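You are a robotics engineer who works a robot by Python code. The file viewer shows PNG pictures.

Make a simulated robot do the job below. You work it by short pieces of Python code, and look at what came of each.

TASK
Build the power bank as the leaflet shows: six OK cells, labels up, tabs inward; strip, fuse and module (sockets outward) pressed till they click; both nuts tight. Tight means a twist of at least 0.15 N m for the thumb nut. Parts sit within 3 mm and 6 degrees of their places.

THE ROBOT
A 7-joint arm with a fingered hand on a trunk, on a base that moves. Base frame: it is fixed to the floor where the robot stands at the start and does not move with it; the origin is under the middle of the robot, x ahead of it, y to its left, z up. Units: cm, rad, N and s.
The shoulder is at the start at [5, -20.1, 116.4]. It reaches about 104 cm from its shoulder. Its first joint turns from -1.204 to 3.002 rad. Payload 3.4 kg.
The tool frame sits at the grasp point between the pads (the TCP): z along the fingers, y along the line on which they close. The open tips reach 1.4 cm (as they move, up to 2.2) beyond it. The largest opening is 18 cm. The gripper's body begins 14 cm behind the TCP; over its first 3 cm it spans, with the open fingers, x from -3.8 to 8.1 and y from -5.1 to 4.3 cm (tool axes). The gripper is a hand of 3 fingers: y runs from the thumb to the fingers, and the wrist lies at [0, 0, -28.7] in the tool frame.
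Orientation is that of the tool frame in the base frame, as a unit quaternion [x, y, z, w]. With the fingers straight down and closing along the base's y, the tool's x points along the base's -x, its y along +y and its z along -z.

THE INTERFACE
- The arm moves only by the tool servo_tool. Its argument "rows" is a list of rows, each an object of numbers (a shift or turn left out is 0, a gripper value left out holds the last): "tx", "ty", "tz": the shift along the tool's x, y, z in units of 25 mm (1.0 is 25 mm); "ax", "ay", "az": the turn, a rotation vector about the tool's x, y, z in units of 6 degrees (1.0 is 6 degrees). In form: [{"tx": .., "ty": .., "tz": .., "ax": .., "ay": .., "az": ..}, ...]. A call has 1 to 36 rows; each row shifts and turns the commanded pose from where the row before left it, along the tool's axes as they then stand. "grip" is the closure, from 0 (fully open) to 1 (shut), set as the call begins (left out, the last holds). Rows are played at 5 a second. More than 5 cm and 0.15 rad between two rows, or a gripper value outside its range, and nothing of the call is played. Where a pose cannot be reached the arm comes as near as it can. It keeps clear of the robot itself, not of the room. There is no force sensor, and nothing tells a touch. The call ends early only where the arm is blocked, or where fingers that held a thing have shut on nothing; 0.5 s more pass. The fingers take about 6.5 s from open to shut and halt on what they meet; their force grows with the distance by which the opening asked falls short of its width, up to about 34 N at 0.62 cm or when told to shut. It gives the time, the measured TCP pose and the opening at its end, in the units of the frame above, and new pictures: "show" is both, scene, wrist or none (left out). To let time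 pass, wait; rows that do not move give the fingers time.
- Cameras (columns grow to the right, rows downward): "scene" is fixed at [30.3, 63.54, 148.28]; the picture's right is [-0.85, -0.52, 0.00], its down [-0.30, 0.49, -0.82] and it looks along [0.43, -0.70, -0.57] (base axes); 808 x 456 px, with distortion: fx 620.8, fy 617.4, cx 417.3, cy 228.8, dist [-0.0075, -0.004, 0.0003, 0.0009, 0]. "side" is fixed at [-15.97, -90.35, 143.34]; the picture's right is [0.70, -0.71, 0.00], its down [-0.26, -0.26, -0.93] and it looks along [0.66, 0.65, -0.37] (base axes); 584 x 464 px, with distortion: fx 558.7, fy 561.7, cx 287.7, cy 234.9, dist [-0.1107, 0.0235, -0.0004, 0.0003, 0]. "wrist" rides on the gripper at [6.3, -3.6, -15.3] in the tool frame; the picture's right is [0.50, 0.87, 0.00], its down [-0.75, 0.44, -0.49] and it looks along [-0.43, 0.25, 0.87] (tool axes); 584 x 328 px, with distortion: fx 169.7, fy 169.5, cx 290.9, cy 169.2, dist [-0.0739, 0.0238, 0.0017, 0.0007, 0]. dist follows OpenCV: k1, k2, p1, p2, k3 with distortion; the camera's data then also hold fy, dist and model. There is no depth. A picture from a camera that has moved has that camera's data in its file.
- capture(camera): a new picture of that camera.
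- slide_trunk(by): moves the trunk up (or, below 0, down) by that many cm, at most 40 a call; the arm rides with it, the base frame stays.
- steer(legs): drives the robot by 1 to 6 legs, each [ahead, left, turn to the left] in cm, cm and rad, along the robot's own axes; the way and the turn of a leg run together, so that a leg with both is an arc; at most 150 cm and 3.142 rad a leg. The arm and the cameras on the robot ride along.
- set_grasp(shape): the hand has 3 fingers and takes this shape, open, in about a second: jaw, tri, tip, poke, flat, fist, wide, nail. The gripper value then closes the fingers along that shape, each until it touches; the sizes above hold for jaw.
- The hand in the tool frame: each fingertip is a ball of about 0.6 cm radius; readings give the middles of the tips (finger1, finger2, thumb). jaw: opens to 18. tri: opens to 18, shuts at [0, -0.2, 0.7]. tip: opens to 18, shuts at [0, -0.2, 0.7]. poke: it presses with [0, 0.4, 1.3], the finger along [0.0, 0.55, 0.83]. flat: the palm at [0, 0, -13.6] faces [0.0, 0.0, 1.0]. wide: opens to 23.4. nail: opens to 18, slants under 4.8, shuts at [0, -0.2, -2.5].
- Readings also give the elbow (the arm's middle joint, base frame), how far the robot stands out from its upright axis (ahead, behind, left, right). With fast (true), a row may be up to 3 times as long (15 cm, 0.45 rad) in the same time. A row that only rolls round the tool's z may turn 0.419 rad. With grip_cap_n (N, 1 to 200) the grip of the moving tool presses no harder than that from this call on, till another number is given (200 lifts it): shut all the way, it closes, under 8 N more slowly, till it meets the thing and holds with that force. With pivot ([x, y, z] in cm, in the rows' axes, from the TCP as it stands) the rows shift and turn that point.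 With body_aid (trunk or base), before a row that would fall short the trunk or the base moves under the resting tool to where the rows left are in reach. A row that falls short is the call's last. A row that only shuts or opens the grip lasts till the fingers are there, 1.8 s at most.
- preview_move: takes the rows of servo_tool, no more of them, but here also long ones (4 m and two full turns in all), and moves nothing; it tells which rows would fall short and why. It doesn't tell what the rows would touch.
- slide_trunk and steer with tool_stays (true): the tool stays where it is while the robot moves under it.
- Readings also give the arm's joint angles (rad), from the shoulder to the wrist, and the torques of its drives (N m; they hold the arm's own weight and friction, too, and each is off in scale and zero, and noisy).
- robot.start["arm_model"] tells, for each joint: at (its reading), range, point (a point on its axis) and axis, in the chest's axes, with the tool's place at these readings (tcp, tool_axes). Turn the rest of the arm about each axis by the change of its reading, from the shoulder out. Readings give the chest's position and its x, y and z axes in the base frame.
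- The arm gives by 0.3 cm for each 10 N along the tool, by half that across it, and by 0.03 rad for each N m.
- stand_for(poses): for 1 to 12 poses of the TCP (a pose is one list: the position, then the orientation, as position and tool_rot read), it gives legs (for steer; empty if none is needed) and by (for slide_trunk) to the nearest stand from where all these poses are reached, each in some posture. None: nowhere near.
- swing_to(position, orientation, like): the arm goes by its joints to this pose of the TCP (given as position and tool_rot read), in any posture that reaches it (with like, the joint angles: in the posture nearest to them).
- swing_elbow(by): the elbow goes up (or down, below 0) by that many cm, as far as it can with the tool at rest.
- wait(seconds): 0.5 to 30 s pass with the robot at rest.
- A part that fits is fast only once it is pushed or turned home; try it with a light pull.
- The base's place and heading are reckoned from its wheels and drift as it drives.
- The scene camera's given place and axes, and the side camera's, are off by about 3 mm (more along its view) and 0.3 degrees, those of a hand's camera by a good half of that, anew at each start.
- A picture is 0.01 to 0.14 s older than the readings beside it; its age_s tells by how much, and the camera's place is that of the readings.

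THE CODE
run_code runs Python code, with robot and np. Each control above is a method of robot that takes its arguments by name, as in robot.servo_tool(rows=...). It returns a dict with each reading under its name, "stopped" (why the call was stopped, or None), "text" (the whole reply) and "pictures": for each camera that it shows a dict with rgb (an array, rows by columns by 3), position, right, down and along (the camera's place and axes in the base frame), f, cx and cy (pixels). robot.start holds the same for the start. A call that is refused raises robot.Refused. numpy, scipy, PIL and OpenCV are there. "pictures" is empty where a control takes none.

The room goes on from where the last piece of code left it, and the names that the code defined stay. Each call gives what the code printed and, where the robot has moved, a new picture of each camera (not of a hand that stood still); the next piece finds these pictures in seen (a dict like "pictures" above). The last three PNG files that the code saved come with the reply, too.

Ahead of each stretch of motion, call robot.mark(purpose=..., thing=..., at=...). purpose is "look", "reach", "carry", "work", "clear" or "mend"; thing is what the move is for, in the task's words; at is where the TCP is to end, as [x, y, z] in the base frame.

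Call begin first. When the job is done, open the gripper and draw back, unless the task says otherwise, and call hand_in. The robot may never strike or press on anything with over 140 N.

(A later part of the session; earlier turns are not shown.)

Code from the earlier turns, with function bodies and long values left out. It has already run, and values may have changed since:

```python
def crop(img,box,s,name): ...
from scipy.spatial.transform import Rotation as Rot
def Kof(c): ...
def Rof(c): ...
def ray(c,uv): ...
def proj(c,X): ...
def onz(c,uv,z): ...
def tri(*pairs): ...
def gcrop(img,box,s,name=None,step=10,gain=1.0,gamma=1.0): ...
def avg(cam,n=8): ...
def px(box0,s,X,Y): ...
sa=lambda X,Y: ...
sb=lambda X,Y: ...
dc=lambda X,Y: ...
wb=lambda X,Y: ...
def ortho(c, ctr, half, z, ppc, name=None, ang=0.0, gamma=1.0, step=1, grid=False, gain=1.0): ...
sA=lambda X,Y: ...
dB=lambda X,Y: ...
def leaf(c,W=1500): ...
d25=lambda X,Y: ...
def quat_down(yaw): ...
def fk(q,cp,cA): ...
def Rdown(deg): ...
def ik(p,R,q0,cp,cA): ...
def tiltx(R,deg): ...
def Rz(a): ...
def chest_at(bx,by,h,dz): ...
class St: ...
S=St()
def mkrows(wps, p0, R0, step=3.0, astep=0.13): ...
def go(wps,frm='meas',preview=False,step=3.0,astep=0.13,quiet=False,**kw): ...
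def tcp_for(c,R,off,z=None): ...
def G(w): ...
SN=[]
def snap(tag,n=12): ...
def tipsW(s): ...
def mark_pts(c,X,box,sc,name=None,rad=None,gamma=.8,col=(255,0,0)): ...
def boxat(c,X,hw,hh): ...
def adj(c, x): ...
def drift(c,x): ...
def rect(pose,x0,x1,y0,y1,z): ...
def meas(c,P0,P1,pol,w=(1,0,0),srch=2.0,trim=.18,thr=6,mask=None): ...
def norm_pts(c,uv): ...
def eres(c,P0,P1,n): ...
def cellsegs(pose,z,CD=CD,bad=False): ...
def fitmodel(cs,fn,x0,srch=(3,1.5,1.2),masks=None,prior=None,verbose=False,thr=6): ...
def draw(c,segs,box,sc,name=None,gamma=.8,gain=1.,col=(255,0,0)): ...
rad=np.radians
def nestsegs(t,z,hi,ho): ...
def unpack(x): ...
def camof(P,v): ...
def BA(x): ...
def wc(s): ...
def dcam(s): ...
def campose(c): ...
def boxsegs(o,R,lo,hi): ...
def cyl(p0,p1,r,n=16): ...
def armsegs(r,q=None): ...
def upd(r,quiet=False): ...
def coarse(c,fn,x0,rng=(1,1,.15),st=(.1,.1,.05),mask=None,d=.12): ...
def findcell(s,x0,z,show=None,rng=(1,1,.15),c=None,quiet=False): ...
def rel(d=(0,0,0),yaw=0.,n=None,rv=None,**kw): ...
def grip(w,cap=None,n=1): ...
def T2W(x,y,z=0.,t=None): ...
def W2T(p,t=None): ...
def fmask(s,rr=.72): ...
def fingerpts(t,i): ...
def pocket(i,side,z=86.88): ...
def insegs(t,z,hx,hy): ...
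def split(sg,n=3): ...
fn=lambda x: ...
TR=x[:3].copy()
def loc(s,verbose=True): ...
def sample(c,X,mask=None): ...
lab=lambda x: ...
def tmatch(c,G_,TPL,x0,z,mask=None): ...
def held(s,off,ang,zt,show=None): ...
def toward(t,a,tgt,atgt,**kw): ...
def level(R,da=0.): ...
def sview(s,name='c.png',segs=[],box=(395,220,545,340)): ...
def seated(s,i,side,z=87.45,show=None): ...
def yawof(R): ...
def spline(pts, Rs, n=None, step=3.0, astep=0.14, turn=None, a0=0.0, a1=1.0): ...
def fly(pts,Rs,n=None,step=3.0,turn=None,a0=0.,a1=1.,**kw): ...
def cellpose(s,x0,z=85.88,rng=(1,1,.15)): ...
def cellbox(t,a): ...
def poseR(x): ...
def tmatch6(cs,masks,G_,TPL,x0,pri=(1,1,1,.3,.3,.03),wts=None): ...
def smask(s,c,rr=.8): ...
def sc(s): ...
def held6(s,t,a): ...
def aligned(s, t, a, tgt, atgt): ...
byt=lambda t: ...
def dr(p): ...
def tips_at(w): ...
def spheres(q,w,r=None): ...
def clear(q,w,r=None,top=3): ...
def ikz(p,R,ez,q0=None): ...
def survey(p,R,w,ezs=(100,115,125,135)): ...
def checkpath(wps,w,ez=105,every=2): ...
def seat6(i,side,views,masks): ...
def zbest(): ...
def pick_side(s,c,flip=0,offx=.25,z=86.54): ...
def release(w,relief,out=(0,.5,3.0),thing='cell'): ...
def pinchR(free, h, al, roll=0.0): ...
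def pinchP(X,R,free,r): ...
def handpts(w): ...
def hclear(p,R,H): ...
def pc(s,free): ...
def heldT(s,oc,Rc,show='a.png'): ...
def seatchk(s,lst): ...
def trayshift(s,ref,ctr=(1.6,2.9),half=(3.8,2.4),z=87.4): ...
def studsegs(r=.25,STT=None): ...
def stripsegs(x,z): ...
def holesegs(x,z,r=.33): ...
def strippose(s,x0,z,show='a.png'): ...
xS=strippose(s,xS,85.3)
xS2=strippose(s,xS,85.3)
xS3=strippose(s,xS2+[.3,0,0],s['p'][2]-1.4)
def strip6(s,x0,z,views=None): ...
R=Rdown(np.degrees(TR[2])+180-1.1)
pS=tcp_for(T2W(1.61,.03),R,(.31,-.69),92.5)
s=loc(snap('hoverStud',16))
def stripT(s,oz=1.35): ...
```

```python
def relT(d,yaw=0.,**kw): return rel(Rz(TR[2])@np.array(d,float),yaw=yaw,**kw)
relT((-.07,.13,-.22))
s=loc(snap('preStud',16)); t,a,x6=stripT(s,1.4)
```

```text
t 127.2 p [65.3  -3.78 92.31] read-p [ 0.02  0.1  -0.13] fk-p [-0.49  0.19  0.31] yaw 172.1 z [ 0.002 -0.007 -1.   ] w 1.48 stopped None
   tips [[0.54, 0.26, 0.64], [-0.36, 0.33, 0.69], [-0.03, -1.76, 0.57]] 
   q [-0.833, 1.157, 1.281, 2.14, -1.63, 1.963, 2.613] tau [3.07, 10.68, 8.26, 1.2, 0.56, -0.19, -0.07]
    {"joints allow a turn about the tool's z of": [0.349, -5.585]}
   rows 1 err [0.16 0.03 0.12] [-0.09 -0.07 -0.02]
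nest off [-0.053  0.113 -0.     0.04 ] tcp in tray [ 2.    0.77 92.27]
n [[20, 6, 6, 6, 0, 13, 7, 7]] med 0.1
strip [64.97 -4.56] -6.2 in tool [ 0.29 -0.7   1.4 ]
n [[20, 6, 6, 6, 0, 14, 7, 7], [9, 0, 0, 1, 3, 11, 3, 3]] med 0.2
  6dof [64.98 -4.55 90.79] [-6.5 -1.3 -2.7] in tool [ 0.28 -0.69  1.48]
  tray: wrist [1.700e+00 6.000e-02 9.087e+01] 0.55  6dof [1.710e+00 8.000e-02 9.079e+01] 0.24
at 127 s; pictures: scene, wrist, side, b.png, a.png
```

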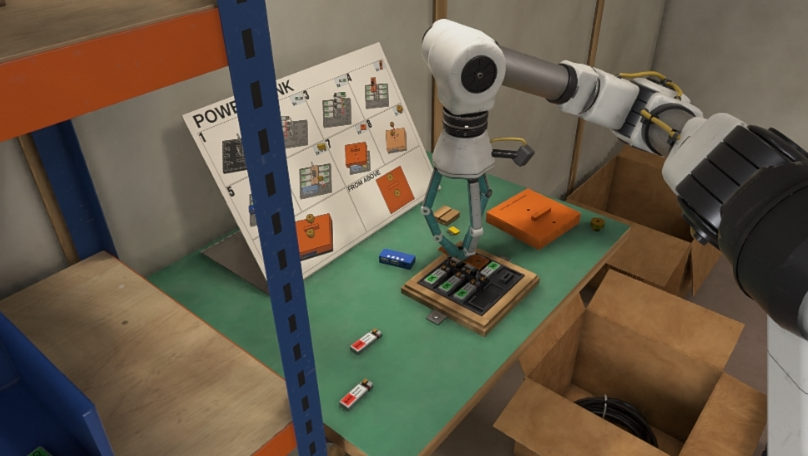

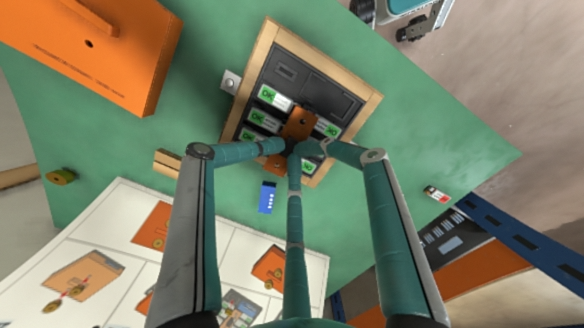

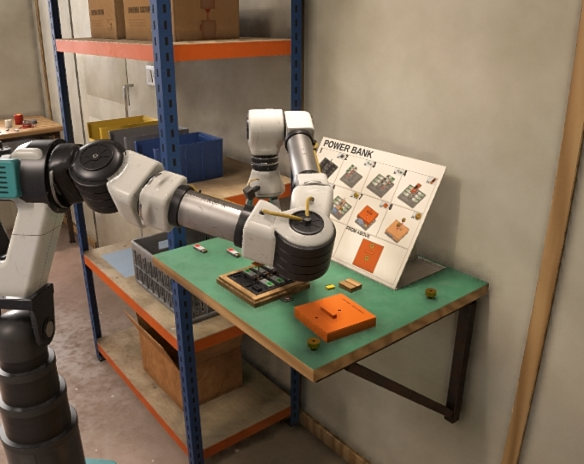

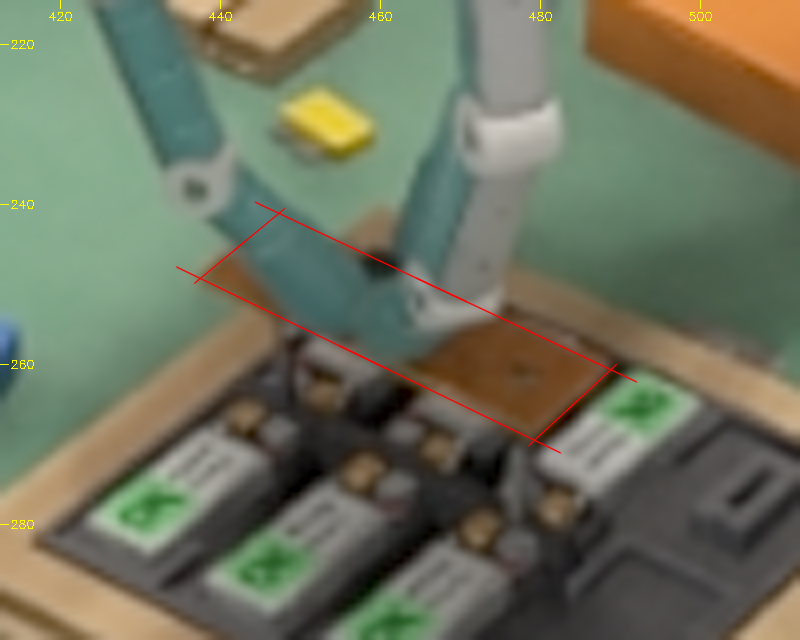

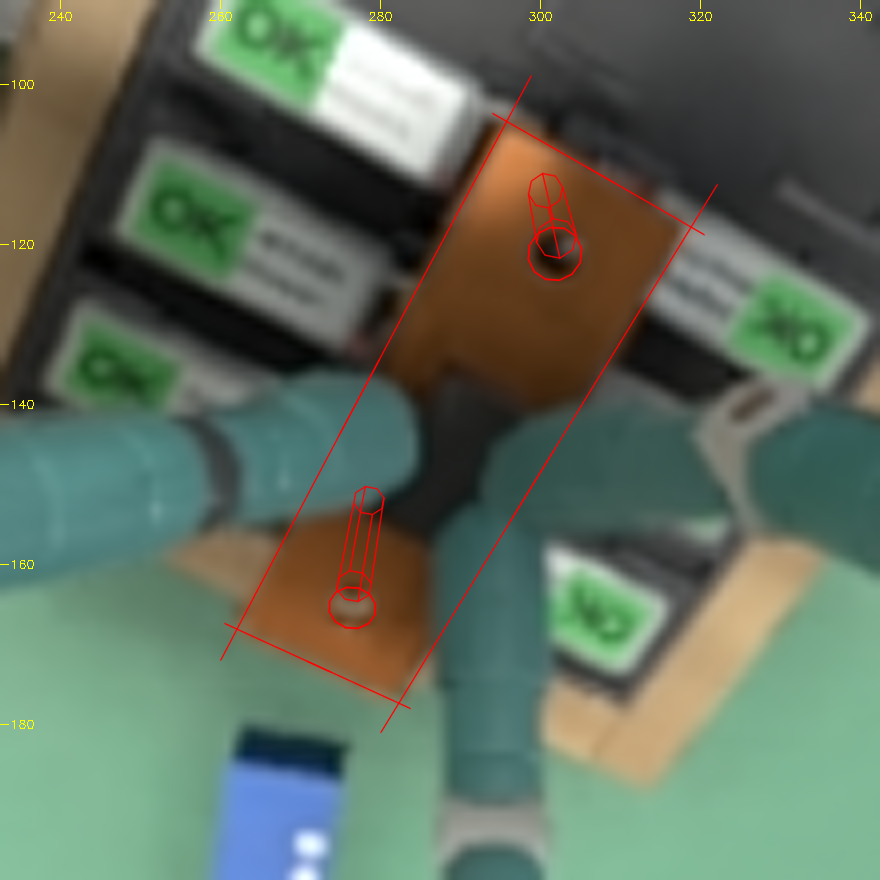

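```python
d=Rz(TR[2])@np.array([-.1,-.03,0])
go([(S.p+d+[0,0,-.06],None),(S.p+d+[0,0,-.1],None),(S.p+d+[0,0,-.6],None,.2)])
s=loc(snap('onStud',16)); t,a,x6=stripT(s,1.4)
draw(wc(s),[],boxat(wc(s),x6[:3],55,55),8,'c.png',gamma=.6)
```

```text
t 128.6 p [65.26 -3.71 91.62] read-p [-0.14  0.05  0.08] fk-p [-0.54  0.14  0.4 ] yaw 172.2 z [ 0.001 -0.006 -1.   ] w 1.42 stopped None
   tips [[0.54, 0.26, 0.64], [-0.41, 0.29, 0.73], [-0.03, -1.76, 0.57]] 
   q [-0.834, 1.147, 1.269, 2.147, -1.641, 1.951, 2.611] tau [2.82, 10.81, 8.56, 1.67, 0.6, -0.18, -0.1]
    {"joints allow a turn about the tool's z of": [0.349, -5.585]}
   rows 5 err [ 0.07  0.09 -0.09] [0.04 0.06 0.09]
nest off [ 0.058  0.185  0.002 -0.008] tcp in tray [ 1.86  0.75 91.63]
n [[20, 6, 6, 6, 0, 14, 7, 7]] med 0.11
strip [64.79 -4.6 ] -6.1 in tool [ 0.32 -0.74  1.4 ]
n [[19, 6, 6, 5, 0, 14, 7, 7], [8, 0, 0, 1, 1, 9, 3, 3]] med 0.19
  6dof [64.79 -4.6  90.22] [-6.2  0.6 -4. ] in tool [ 0.32 -0.74  1.41]
  tray: wrist [1.530e+00 1.000e-02 9.023e+01] 0.68  6dof [1.540e+00 1.000e-02 9.022e+01] 0.62
at 129 s; pictures: scene, wrist, side, b.png, a.png, c.png
```

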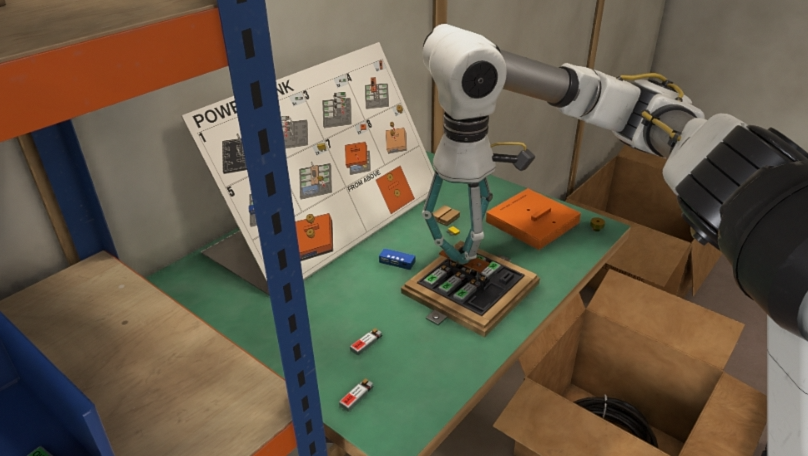

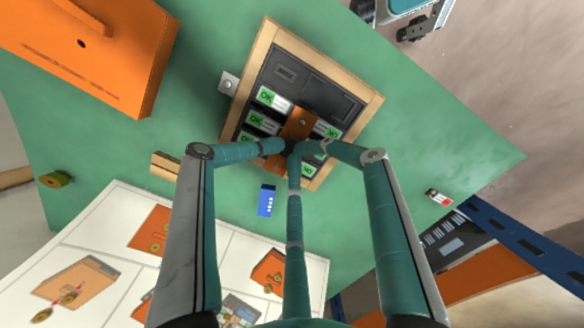

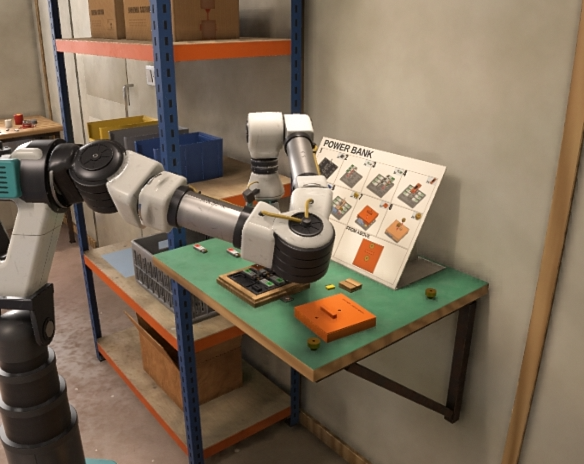

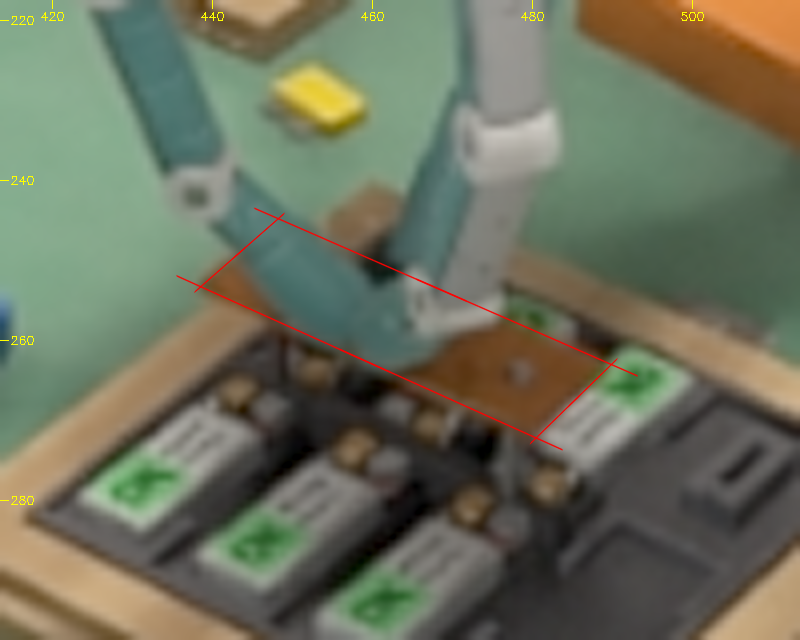

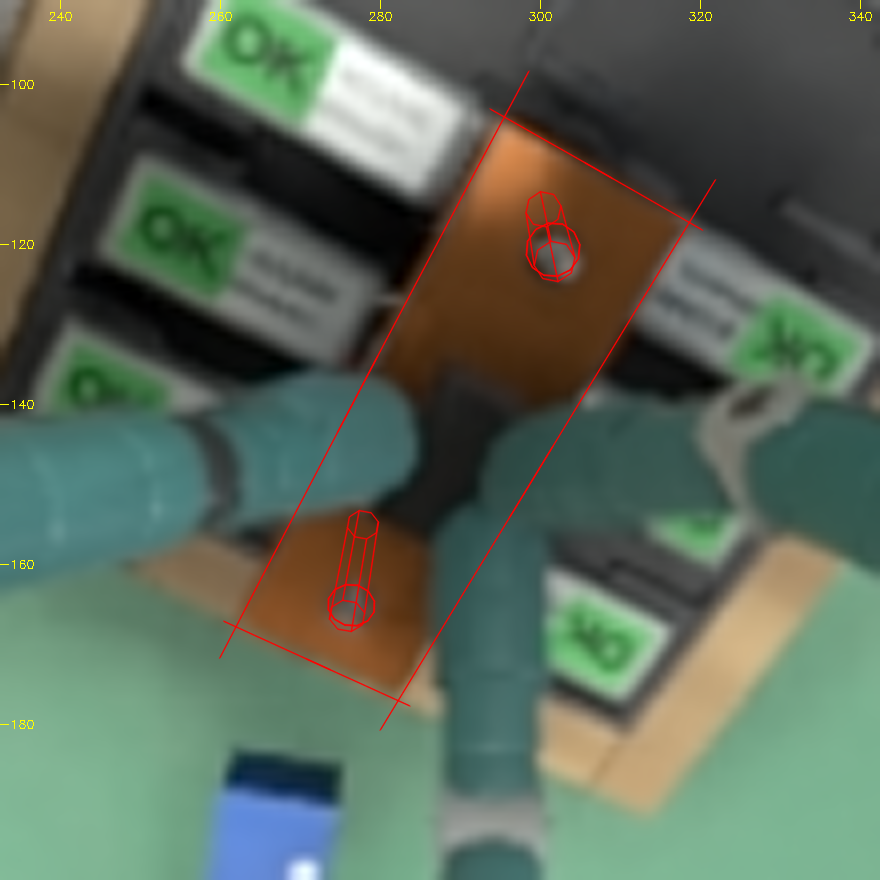

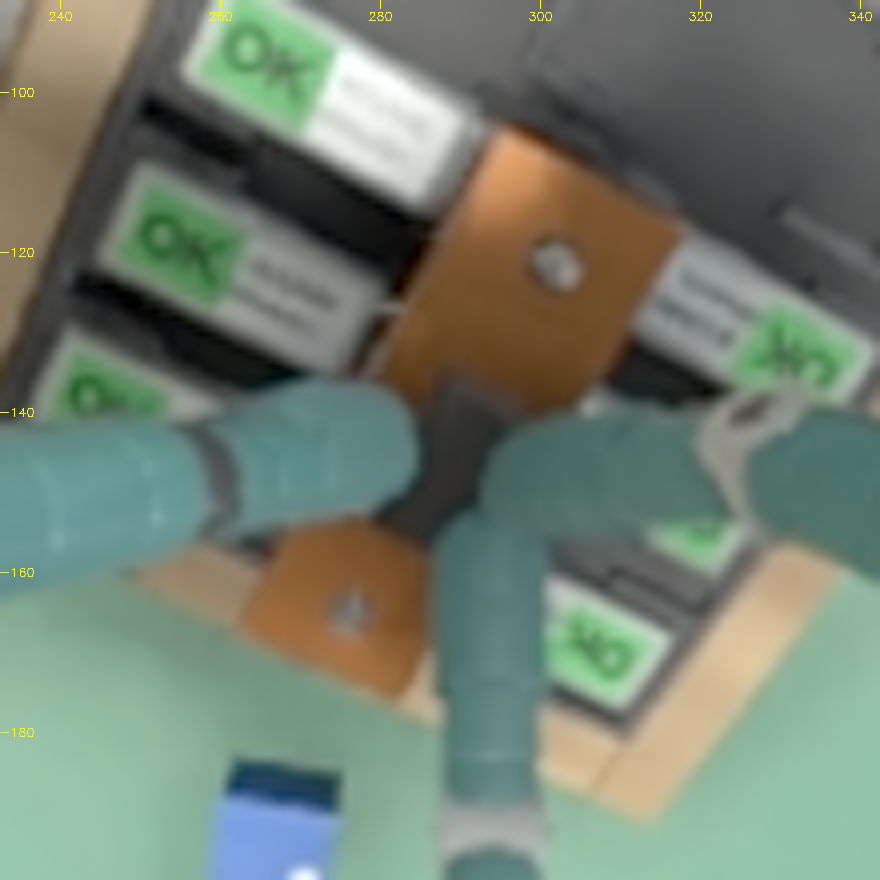

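```python
print(S.p, yawof(S.R))
print(S.r['text'])
```

```text
[65.26421964 -3.71110628 91.62181914] 172.20435487696096
time_s: 128.6
position: [65.12, -3.66, 91.7]
tool_rot: [0.069, 0.998, -0.002, 0.002]
grip_width: 1.42
shape: jaw
fingertips: [[0.54, 0.26, 0.64], [-0.41, 0.29, 0.73], [-0.03, -1.76, 0.57]]
joint angles: [-0.834, 1.147, 1.269, 2.147, -1.641, 1.951, 2.611]
joint torques: [2.82, 10.81, 8.56, 1.67, 0.6, -0.18, -0.1]
elbow: [46.74, -31.53, 107.73]
joints allow a turn about the tool's z of: [0.349, -5.585]
trunk travel left (down, up): [-27.3, 27.0]
robot x, y, heading: [13.3, 14.22, 0.725]
stands out: [33.0, 28.0, 24.7, 63.7]
chest position: [15.75, 15.71, 116.64]
chest axes: [[0.7432, 0.6616, -0.0994], [-0.6644, 0.7473, 0.0062], [0.0784, 0.0614, 0.995]]
at 129 s; pictures: none, as the robot has not moved
```

```python
from PIL import Image
s=snap('ctx2')
print([x['tag'] for x in SN])
print(s['W'].keys())
Image.fromarray(np.clip(s['S']['rgb'],0,255).astype('uint8')).resize((1616,912),Image.LANCZOS).save('a.png')
Image.fromarray(np.clip(s['W']['rgb'],0,255).astype('uint8')).resize((1752,984),Image.LANCZOS).save('b.png')
Image.fromarray(np.clip(s['D']['rgb'],0,255).astype('uint8')).resize((1168,928),Image.LANCZOS).save('c.png')
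```

```text
['hoverA', 'hoverA2', 'hoverA3', 'atA', 'atA2', 'gripA', 'hoverL1', 'preL1', 'inL1', 'afterL1', 'hoverB', 'atB', 'gripB', 'hoverL2', 'preL2', 'inL2', 'inL2b', 'afterL2', 'hoverE', 'at', 'gripE', 'hoverL3', 'preL3', 'inL3', 'afterL3', 'hoverF', 'atF', 'gripF', 'dragF', 'hoverR2', 'hoverD', 'at', 'gripD', 'hoverR1', 'preR1', 'inR1', 'afterR1', 'hoverF2', 'atF2', 'gripF2', 'hoverR2b', 'preR2', 'inR2', 'afterR2', 'hoverC', 'at', 'gripC', 'hoverR3', 'preR3', 'inR3', 'afterR3', 'hoverS', 'atS', 'gripS', 'liftS', 'hoverStud', 'preStud', 'onStud', 'ctx2']
dict_keys(['position', 'right', 'down', 'along', 'f', 'cx', 'cy', 'fy', 'dist', 'model', 'age_s', 'rgb', 'sd'])
at 129 s; pictures: a.png, b.png, c.png
```

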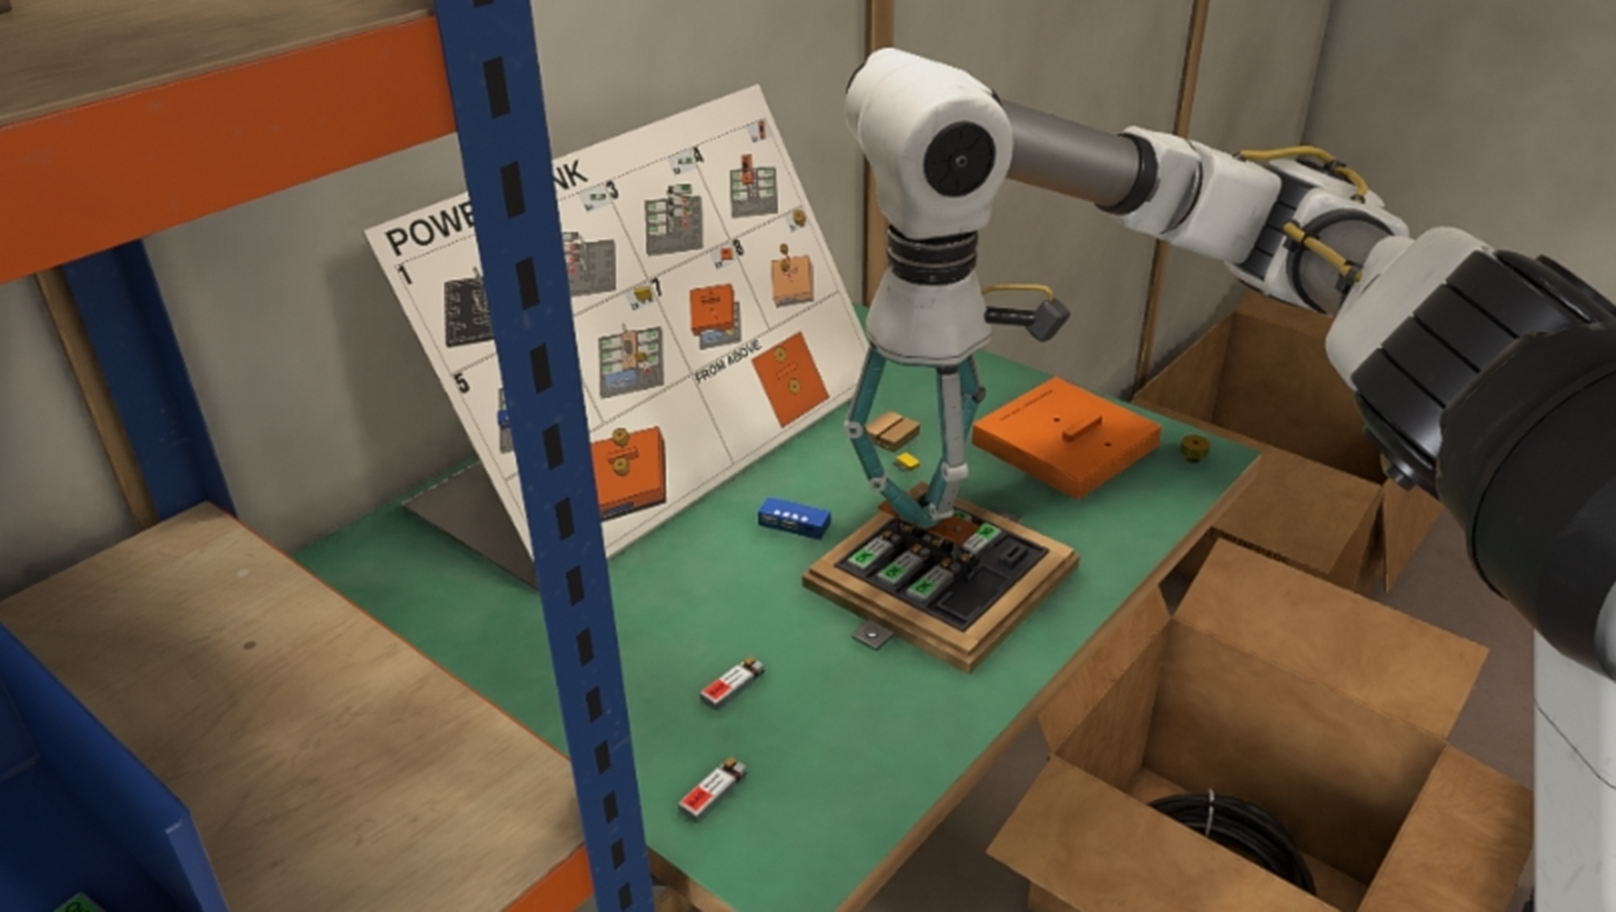

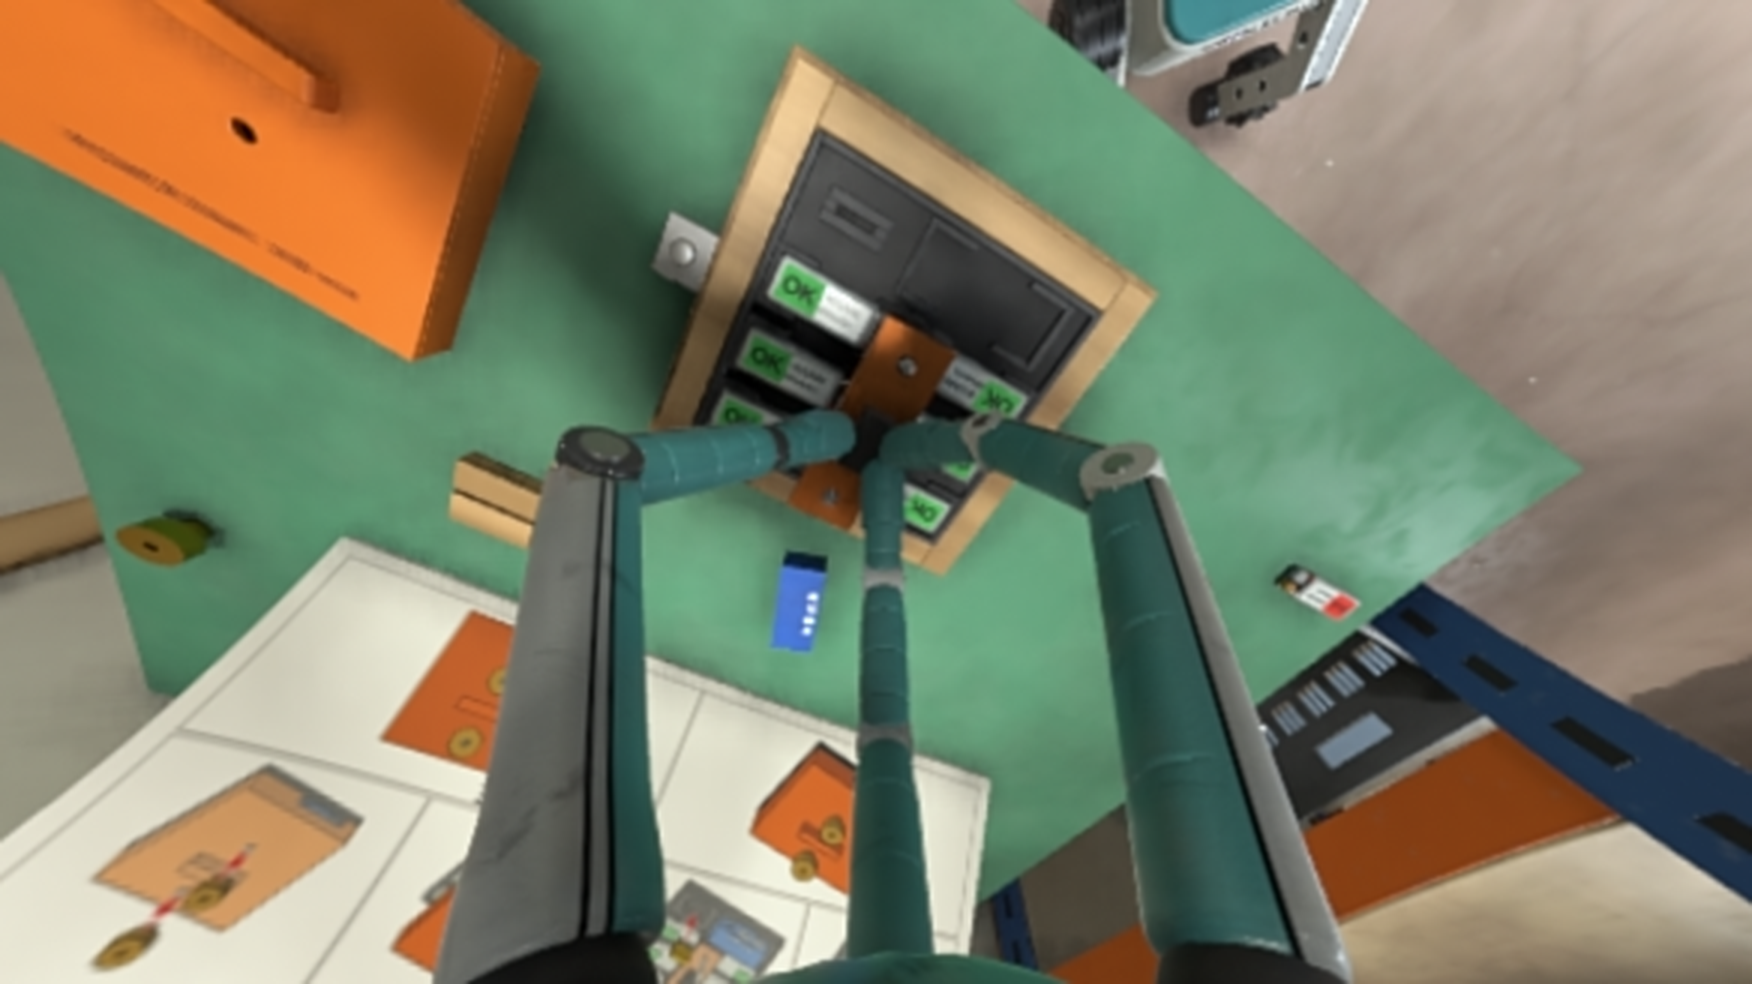

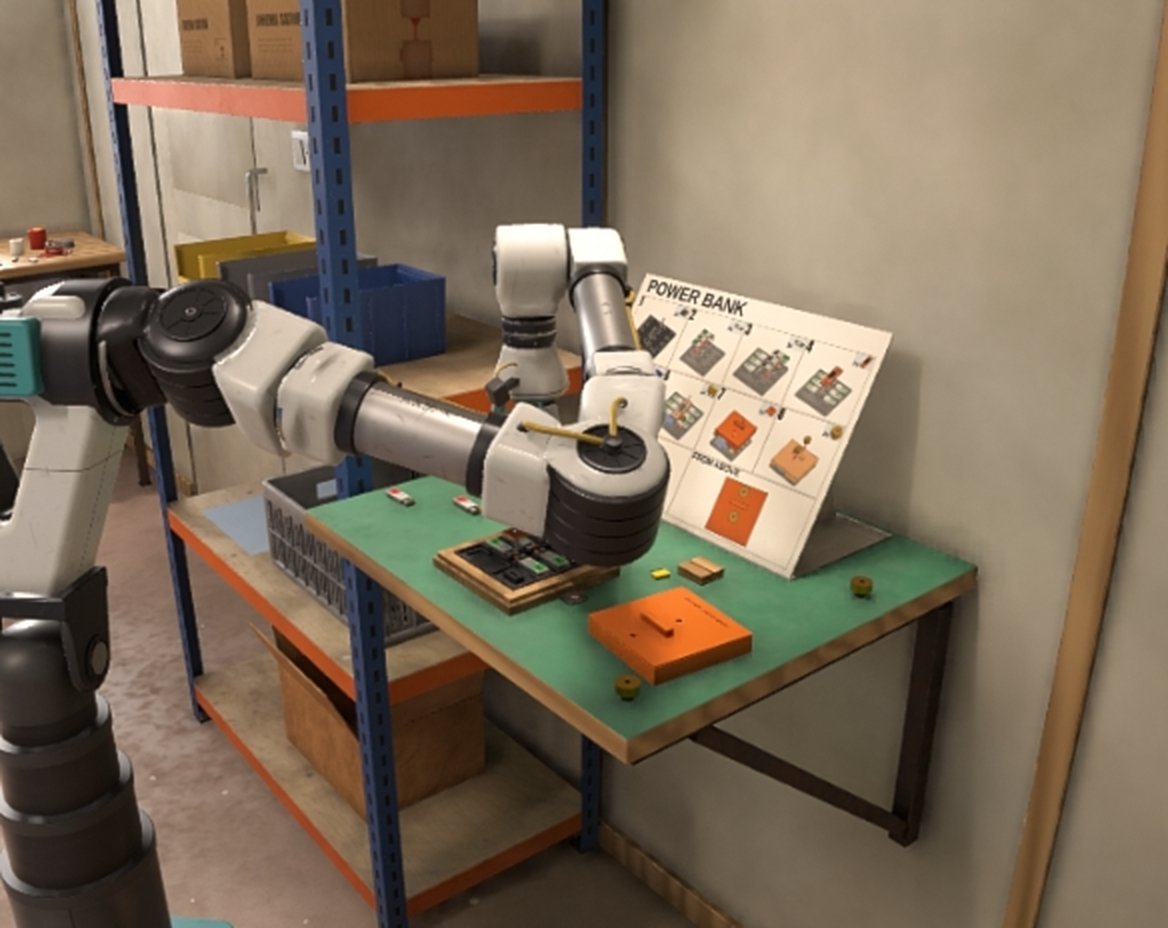

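```python
robot.mark(purpose='carry',thing='strip',at=[65.3,-3.7,89.3])
r=relT((.06,0,-2.15),n=4)
s=loc(snap('stripLow')); stripT(s,1.4); sview(s,'c.png')
```

```text
t 129.8 p [65.14 -3.83 89.42] read-p [-0.03  0.06  0.06] fk-p [-0.52  0.26  0.4 ] yaw 172.2 z [ 0.001 -0.006 -1.   ] w 1.42 stopped None
   tips [[0.54, 0.26, 0.64], [-0.41, 0.29, 0.73], [-0.03, -1.76, 0.57]] 
   q [-0.845, 1.124, 1.222, 2.154, -1.677, 1.906, 2.597] tau [2.52, 10.47, 8.58, 2.04, 0.59, -0.21, -0.03]
    {"joints allow a turn about the tool's z of": [0.349, -5.585]}
   rows 4 err [-0.19 -0.12 -0.05] [-0.02  0.   -0.05]
nest off [-0.072  0.046 -0.    -0.055] tcp in tray [ 1.86  0.77 89.47]
n [[20, 6, 4, 0, 0, 14, 7, 7]] med 0.22
strip [64.79 -4.58] -6.6 in tool [ 0.32 -0.75  1.4 ]
n [[18, 5, 4, 0, 0, 14, 7, 7], [8, 0, 0, 0, 5, 7, 3, 3]] med 0.27
  6dof [64.79 -4.57 88.01] [-6.5  1.4 -2.3] in tool [ 0.32 -0.74  1.46]
  tray: wrist [1.530e+00 2.000e-02 8.808e+01] 0.18  6dof [1.530e+00 3.000e-02 8.801e+01] 0.3
at 130 s; pictures: scene, wrist, side, b.png, a.png, c.png
```

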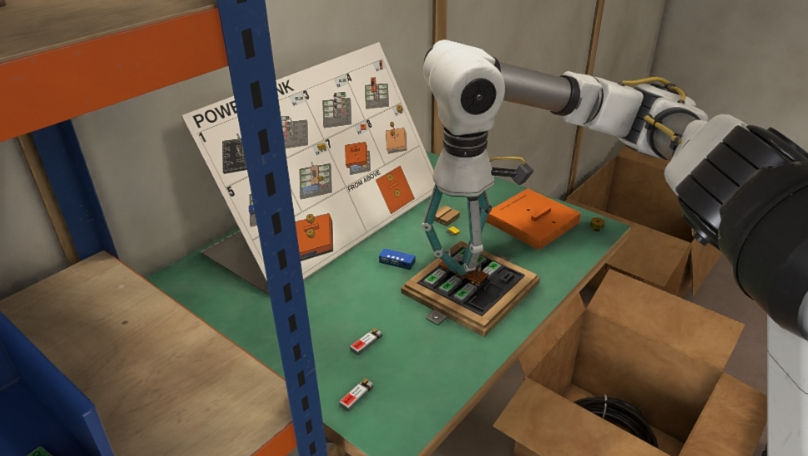

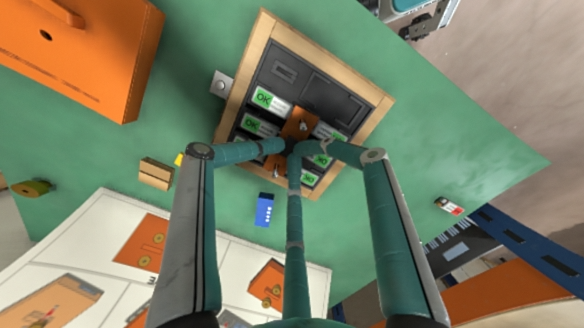

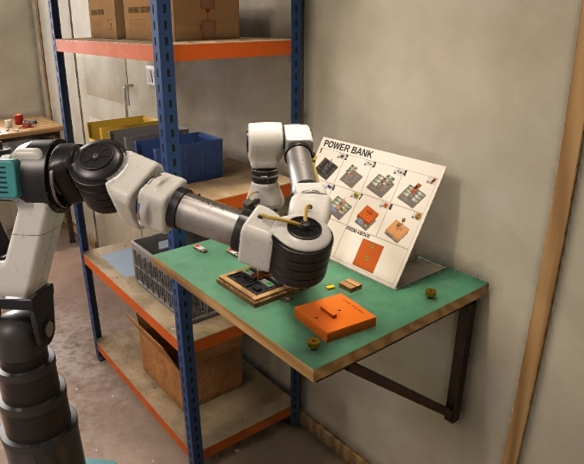

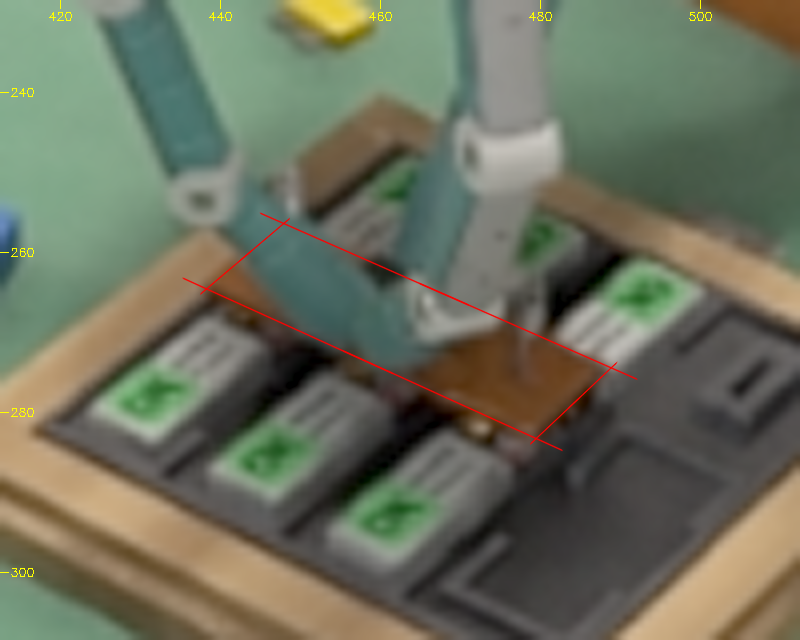

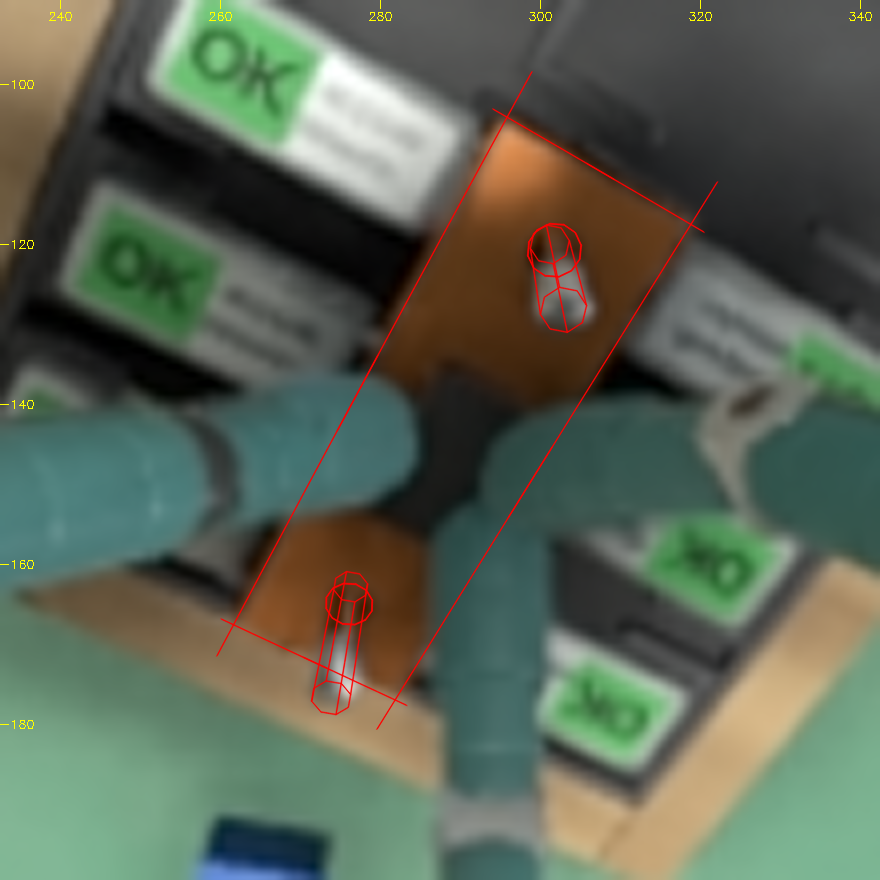

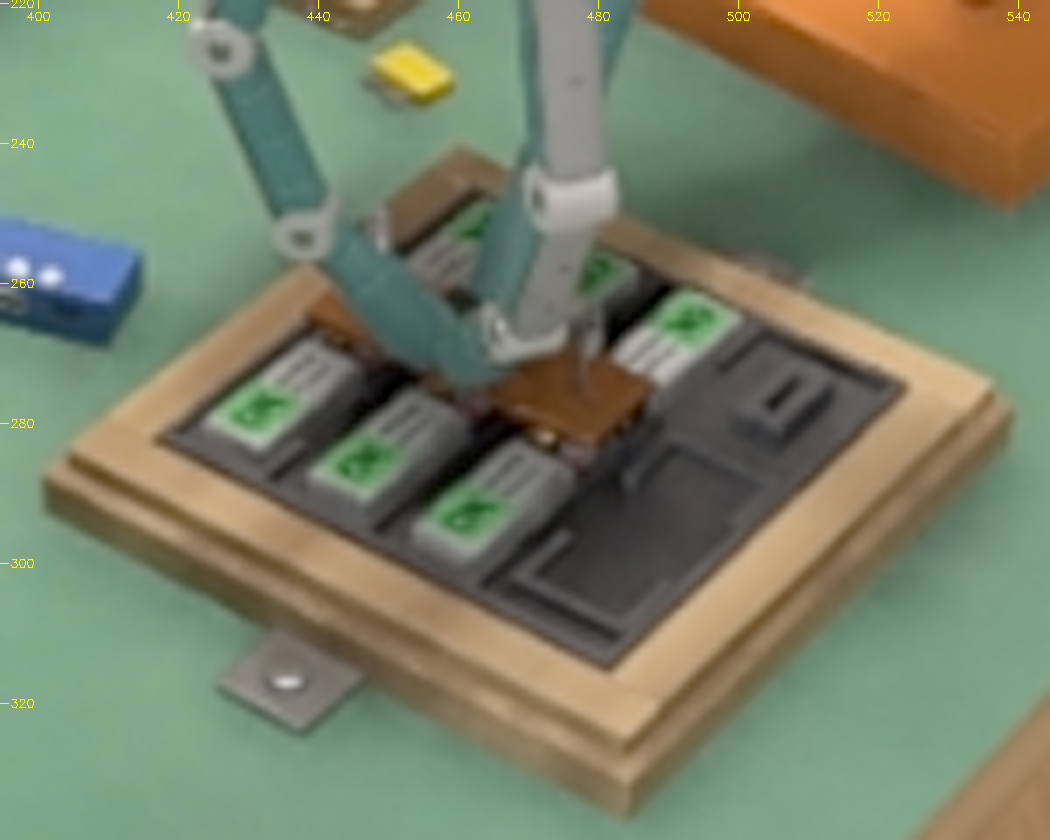

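```python
def Jv(r):
    q=np.array(r['joint angles']); p0,R0=fk(q,r['chest position'],r['chest axes'])[:2]; J=np.zeros((6,7))
    for i in range(7):
        qq=q.copy(); qq[i]+=1e-4; p,R=fk(qq,r['chest position'],r['chest axes'])[:2]
        J[:3,i]=(p-p0)/1e-4/100; J[3:,i]=Rot.from_matrix(R@R0.T).as_rotvec()/1e-4
    return J
def Fz(r,r0):
    J=Jv(r); d=np.array(r['joint torques'])-np.array(r0['joint torques']); j=J[2,:4]
    return float(-(j@d[:4])/(j@j))
print(Jv(S.r).round(3))
robot.mark(purpose='work',thing='strip',at=[65.2,-3.8,89.0])
r0=S.r; z0=zbest()
r=relT((.04,0,-.7),n=3); print('Fz',Fz(r,r0),'dz',zbest()-z0)
s=loc(snap('stripPress1')); stripT(s,1.4); sview(s,'c.png')
```

```text
[[ 0.199  0.151  0.227 -0.21  -0.225 -0.181  0.   ]
 [ 0.176  0.163  0.001  0.152  0.154 -0.223 -0.   ]
 [ 0.22   0.161  0.294  0.022  0.06   0.001  0.   ]
 [ 0.664 -0.438  0.338 -0.127  0.593 -0.777  0.004]
 [-0.747 -0.392 -0.906 -0.314  0.737  0.629 -0.008]
 [-0.002  0.809 -0.256  0.941  0.326 -0.008 -1.   ]]
t 130.7 p [65.13 -3.76 89.23] read-p [ 0.13  0.01 -0.05] fk-p [-0.36  0.15  0.24] yaw 172.1 z [ 0.003 -0.004 -1.   ] w 1.51 stopped None
   tips [[0.73, 0.14, 0.58], [-0.4, 0.17, 0.61], [-0.01, -1.81, 0.54]] 
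   q [-0.845, 1.121, 1.213, 2.154, -1.686, 1.895, 2.595] tau [1.11, 9.11, 5.65, 1.37, 0.49, -0.05, -0.07]
    {"joints allow a turn about the tool's z of": [0.349, -5.585]}
   rows 3 err [-0.05  0.08  0.51] [ 0.13 -0.12 -0.05]
Fz 8.669827127584966 dz -0.24488325222911556
nest off [-0.106  0.112 -0.     0.102] tcp in tray [ 1.89  0.78 89.13]
n [[20, 6, 6, 3, 0, 12, 7, 7]] med 0.22
strip [64.79 -4.61] -6.5 in tool [ 0.35 -0.79  1.4 ]
n [[20, 6, 6, 3, 0, 12, 7, 7], [8, 0, 0, 0, 5, 9, 3, 3]] med 0.2
  6dof [64.8  -4.61 87.69] [-6.3  1.1 -2.1] in tool [ 0.34 -0.79  1.44]
  tray: wrist [ 1.53 -0.   87.73] 0.25  6dof [ 1.540e+00 -1.000e-02  8.769e+01] 0.45
at 131 s; pictures: scene, wrist, side, b.png, a.png, c.png
```

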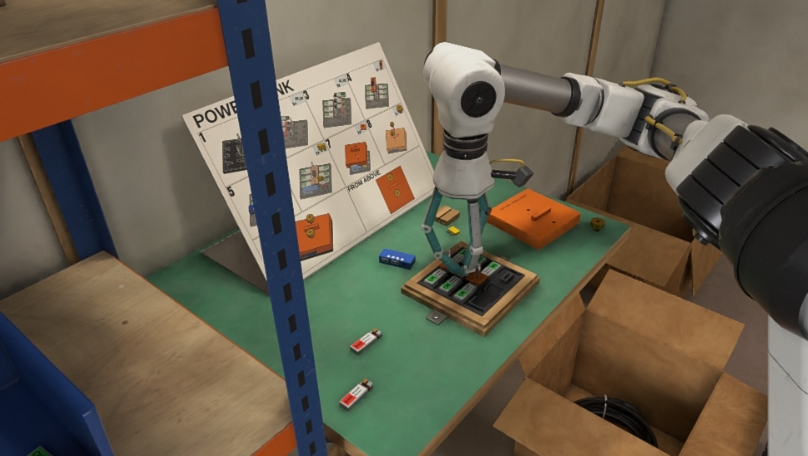

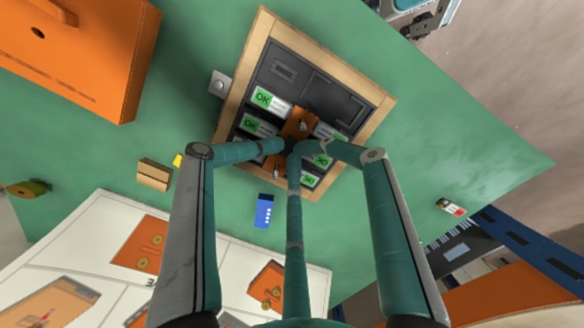

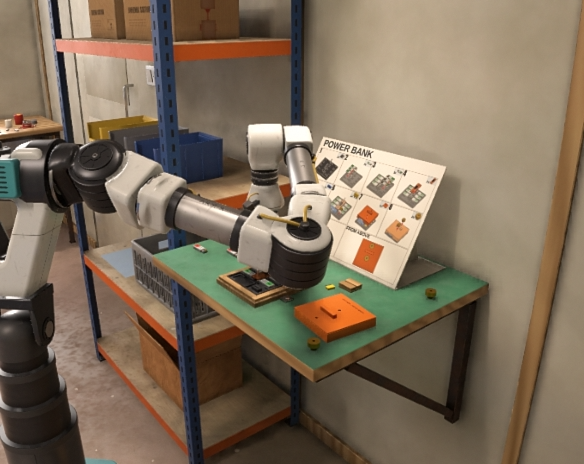

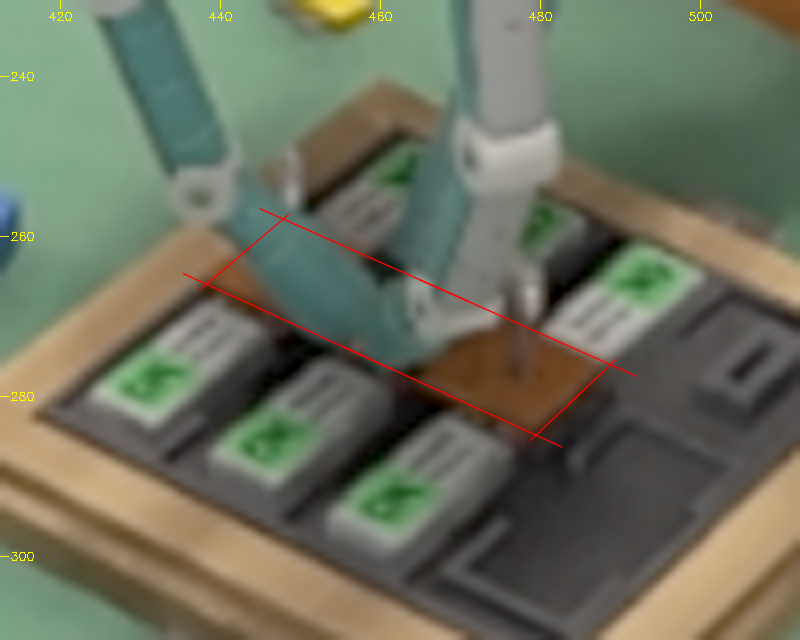

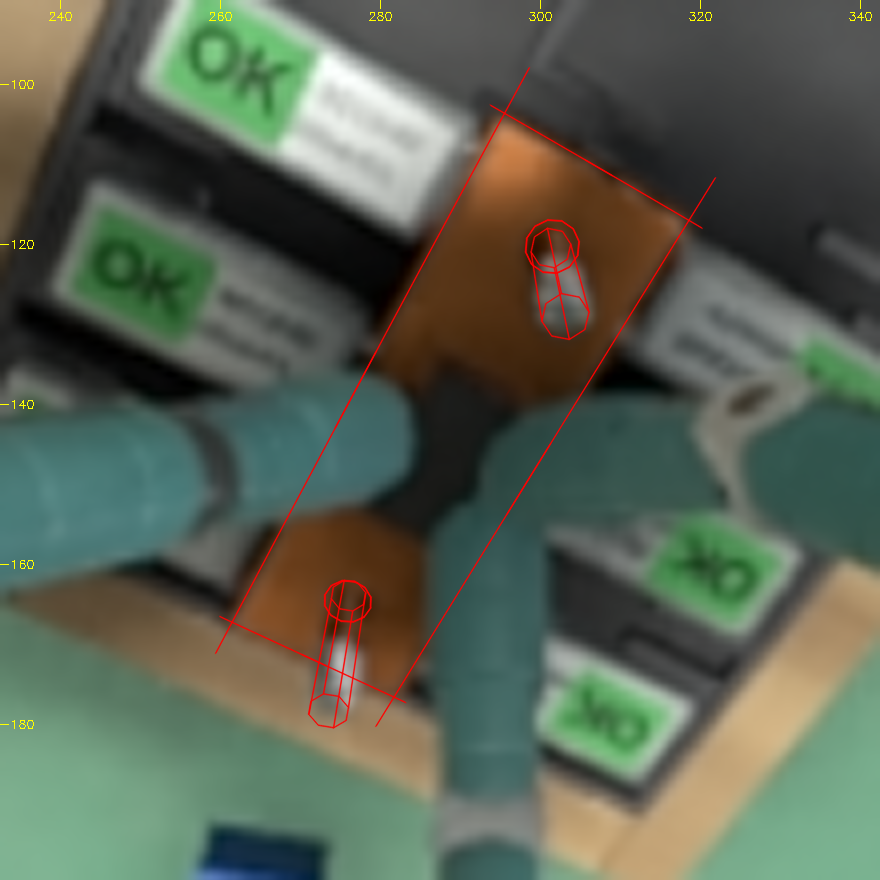

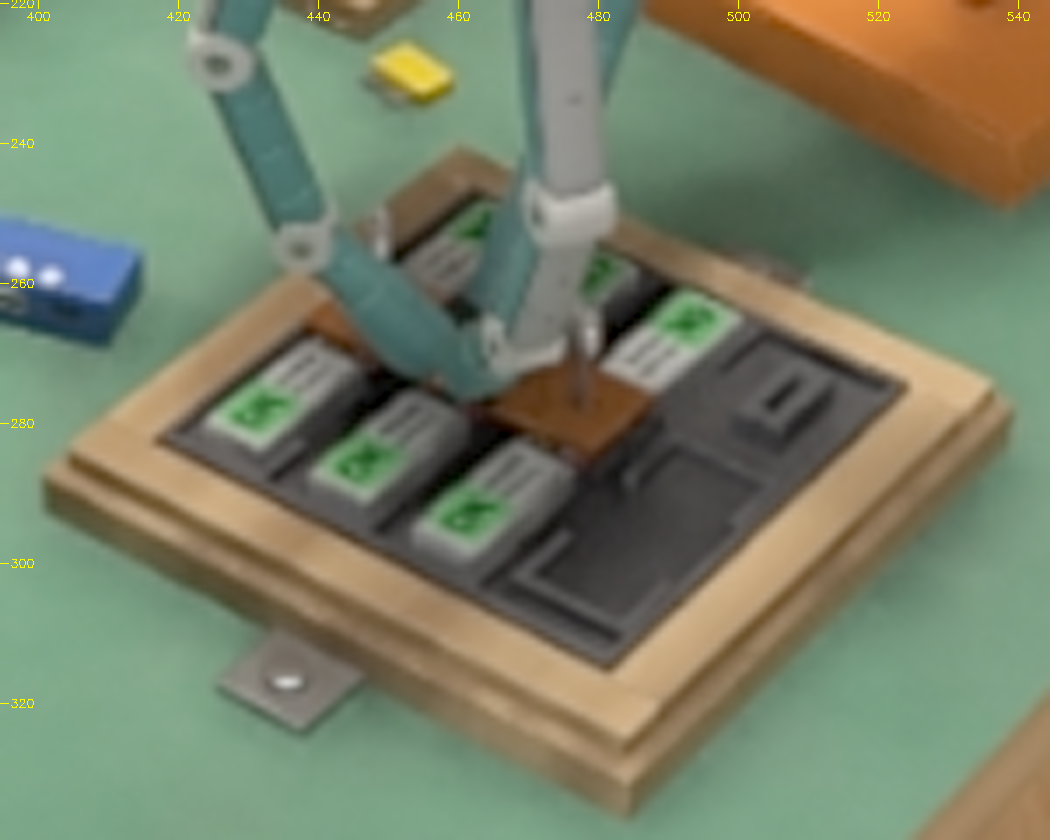

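```python
r=relT((0,0,-.6),n=3,grip_cap_n=20); print('Fz',Fz(r,r0),'dz',zbest()-z0)
s=loc(snap('stripPress2')); stripT(s,1.35); sview(s,'c.png')
```

```text
t 131.5 p [65.34 -3.81 89.04] read-p [-0.17  0.13 -0.01] fk-p [-0.56  0.21  0.38] yaw 172.1 z [ 0.006 -0.002 -1.   ] w 1.63 stopped None
   tips [[0.57, 0.22, 0.53], [-0.31, 0.18, 0.57], [-0.07, -1.69, 0.6]] 
   q [-0.843, 1.115, 1.21, 2.15, -1.689, 1.892, 2.59] tau [-1.42, 8.22, 1.32, 1.72, 0.29, -0.58, -0.08]
    {"joints allow a turn about the tool's z of": [0.349, -5.585]}
   rows 3 err [ 0.21 -0.05  0.41] [ 0.13 -0.16 -0.05]
Fz 20.689825792823044 dz -0.4172167199277226
nest off [ 0.106  0.073  0.    -0.014] tcp in tray [ 1.89  0.77 89.05]
n [[18, 6, 6, 3, 0, 14, 7, 7]] med 0.21
strip [64.8 -4.6] -6.3 in tool [ 0.33 -0.77  1.35]
n [[18, 6, 6, 3, 0, 14, 7, 7], [8, 0, 0, 0, 5, 9, 3, 3]] med 0.21
  6dof [64.8  -4.59 87.69] [-6.2  1.  -1.7] in tool [ 0.33 -0.77  1.35]
  tray: wrist [1.55e+00 1.00e-02 8.77e+01] 0.48  6dof [1.540e+00 1.000e-02 8.769e+01] 0.63
at 132 s; pictures: scene, wrist, side, b.png, a.png, c.png
```

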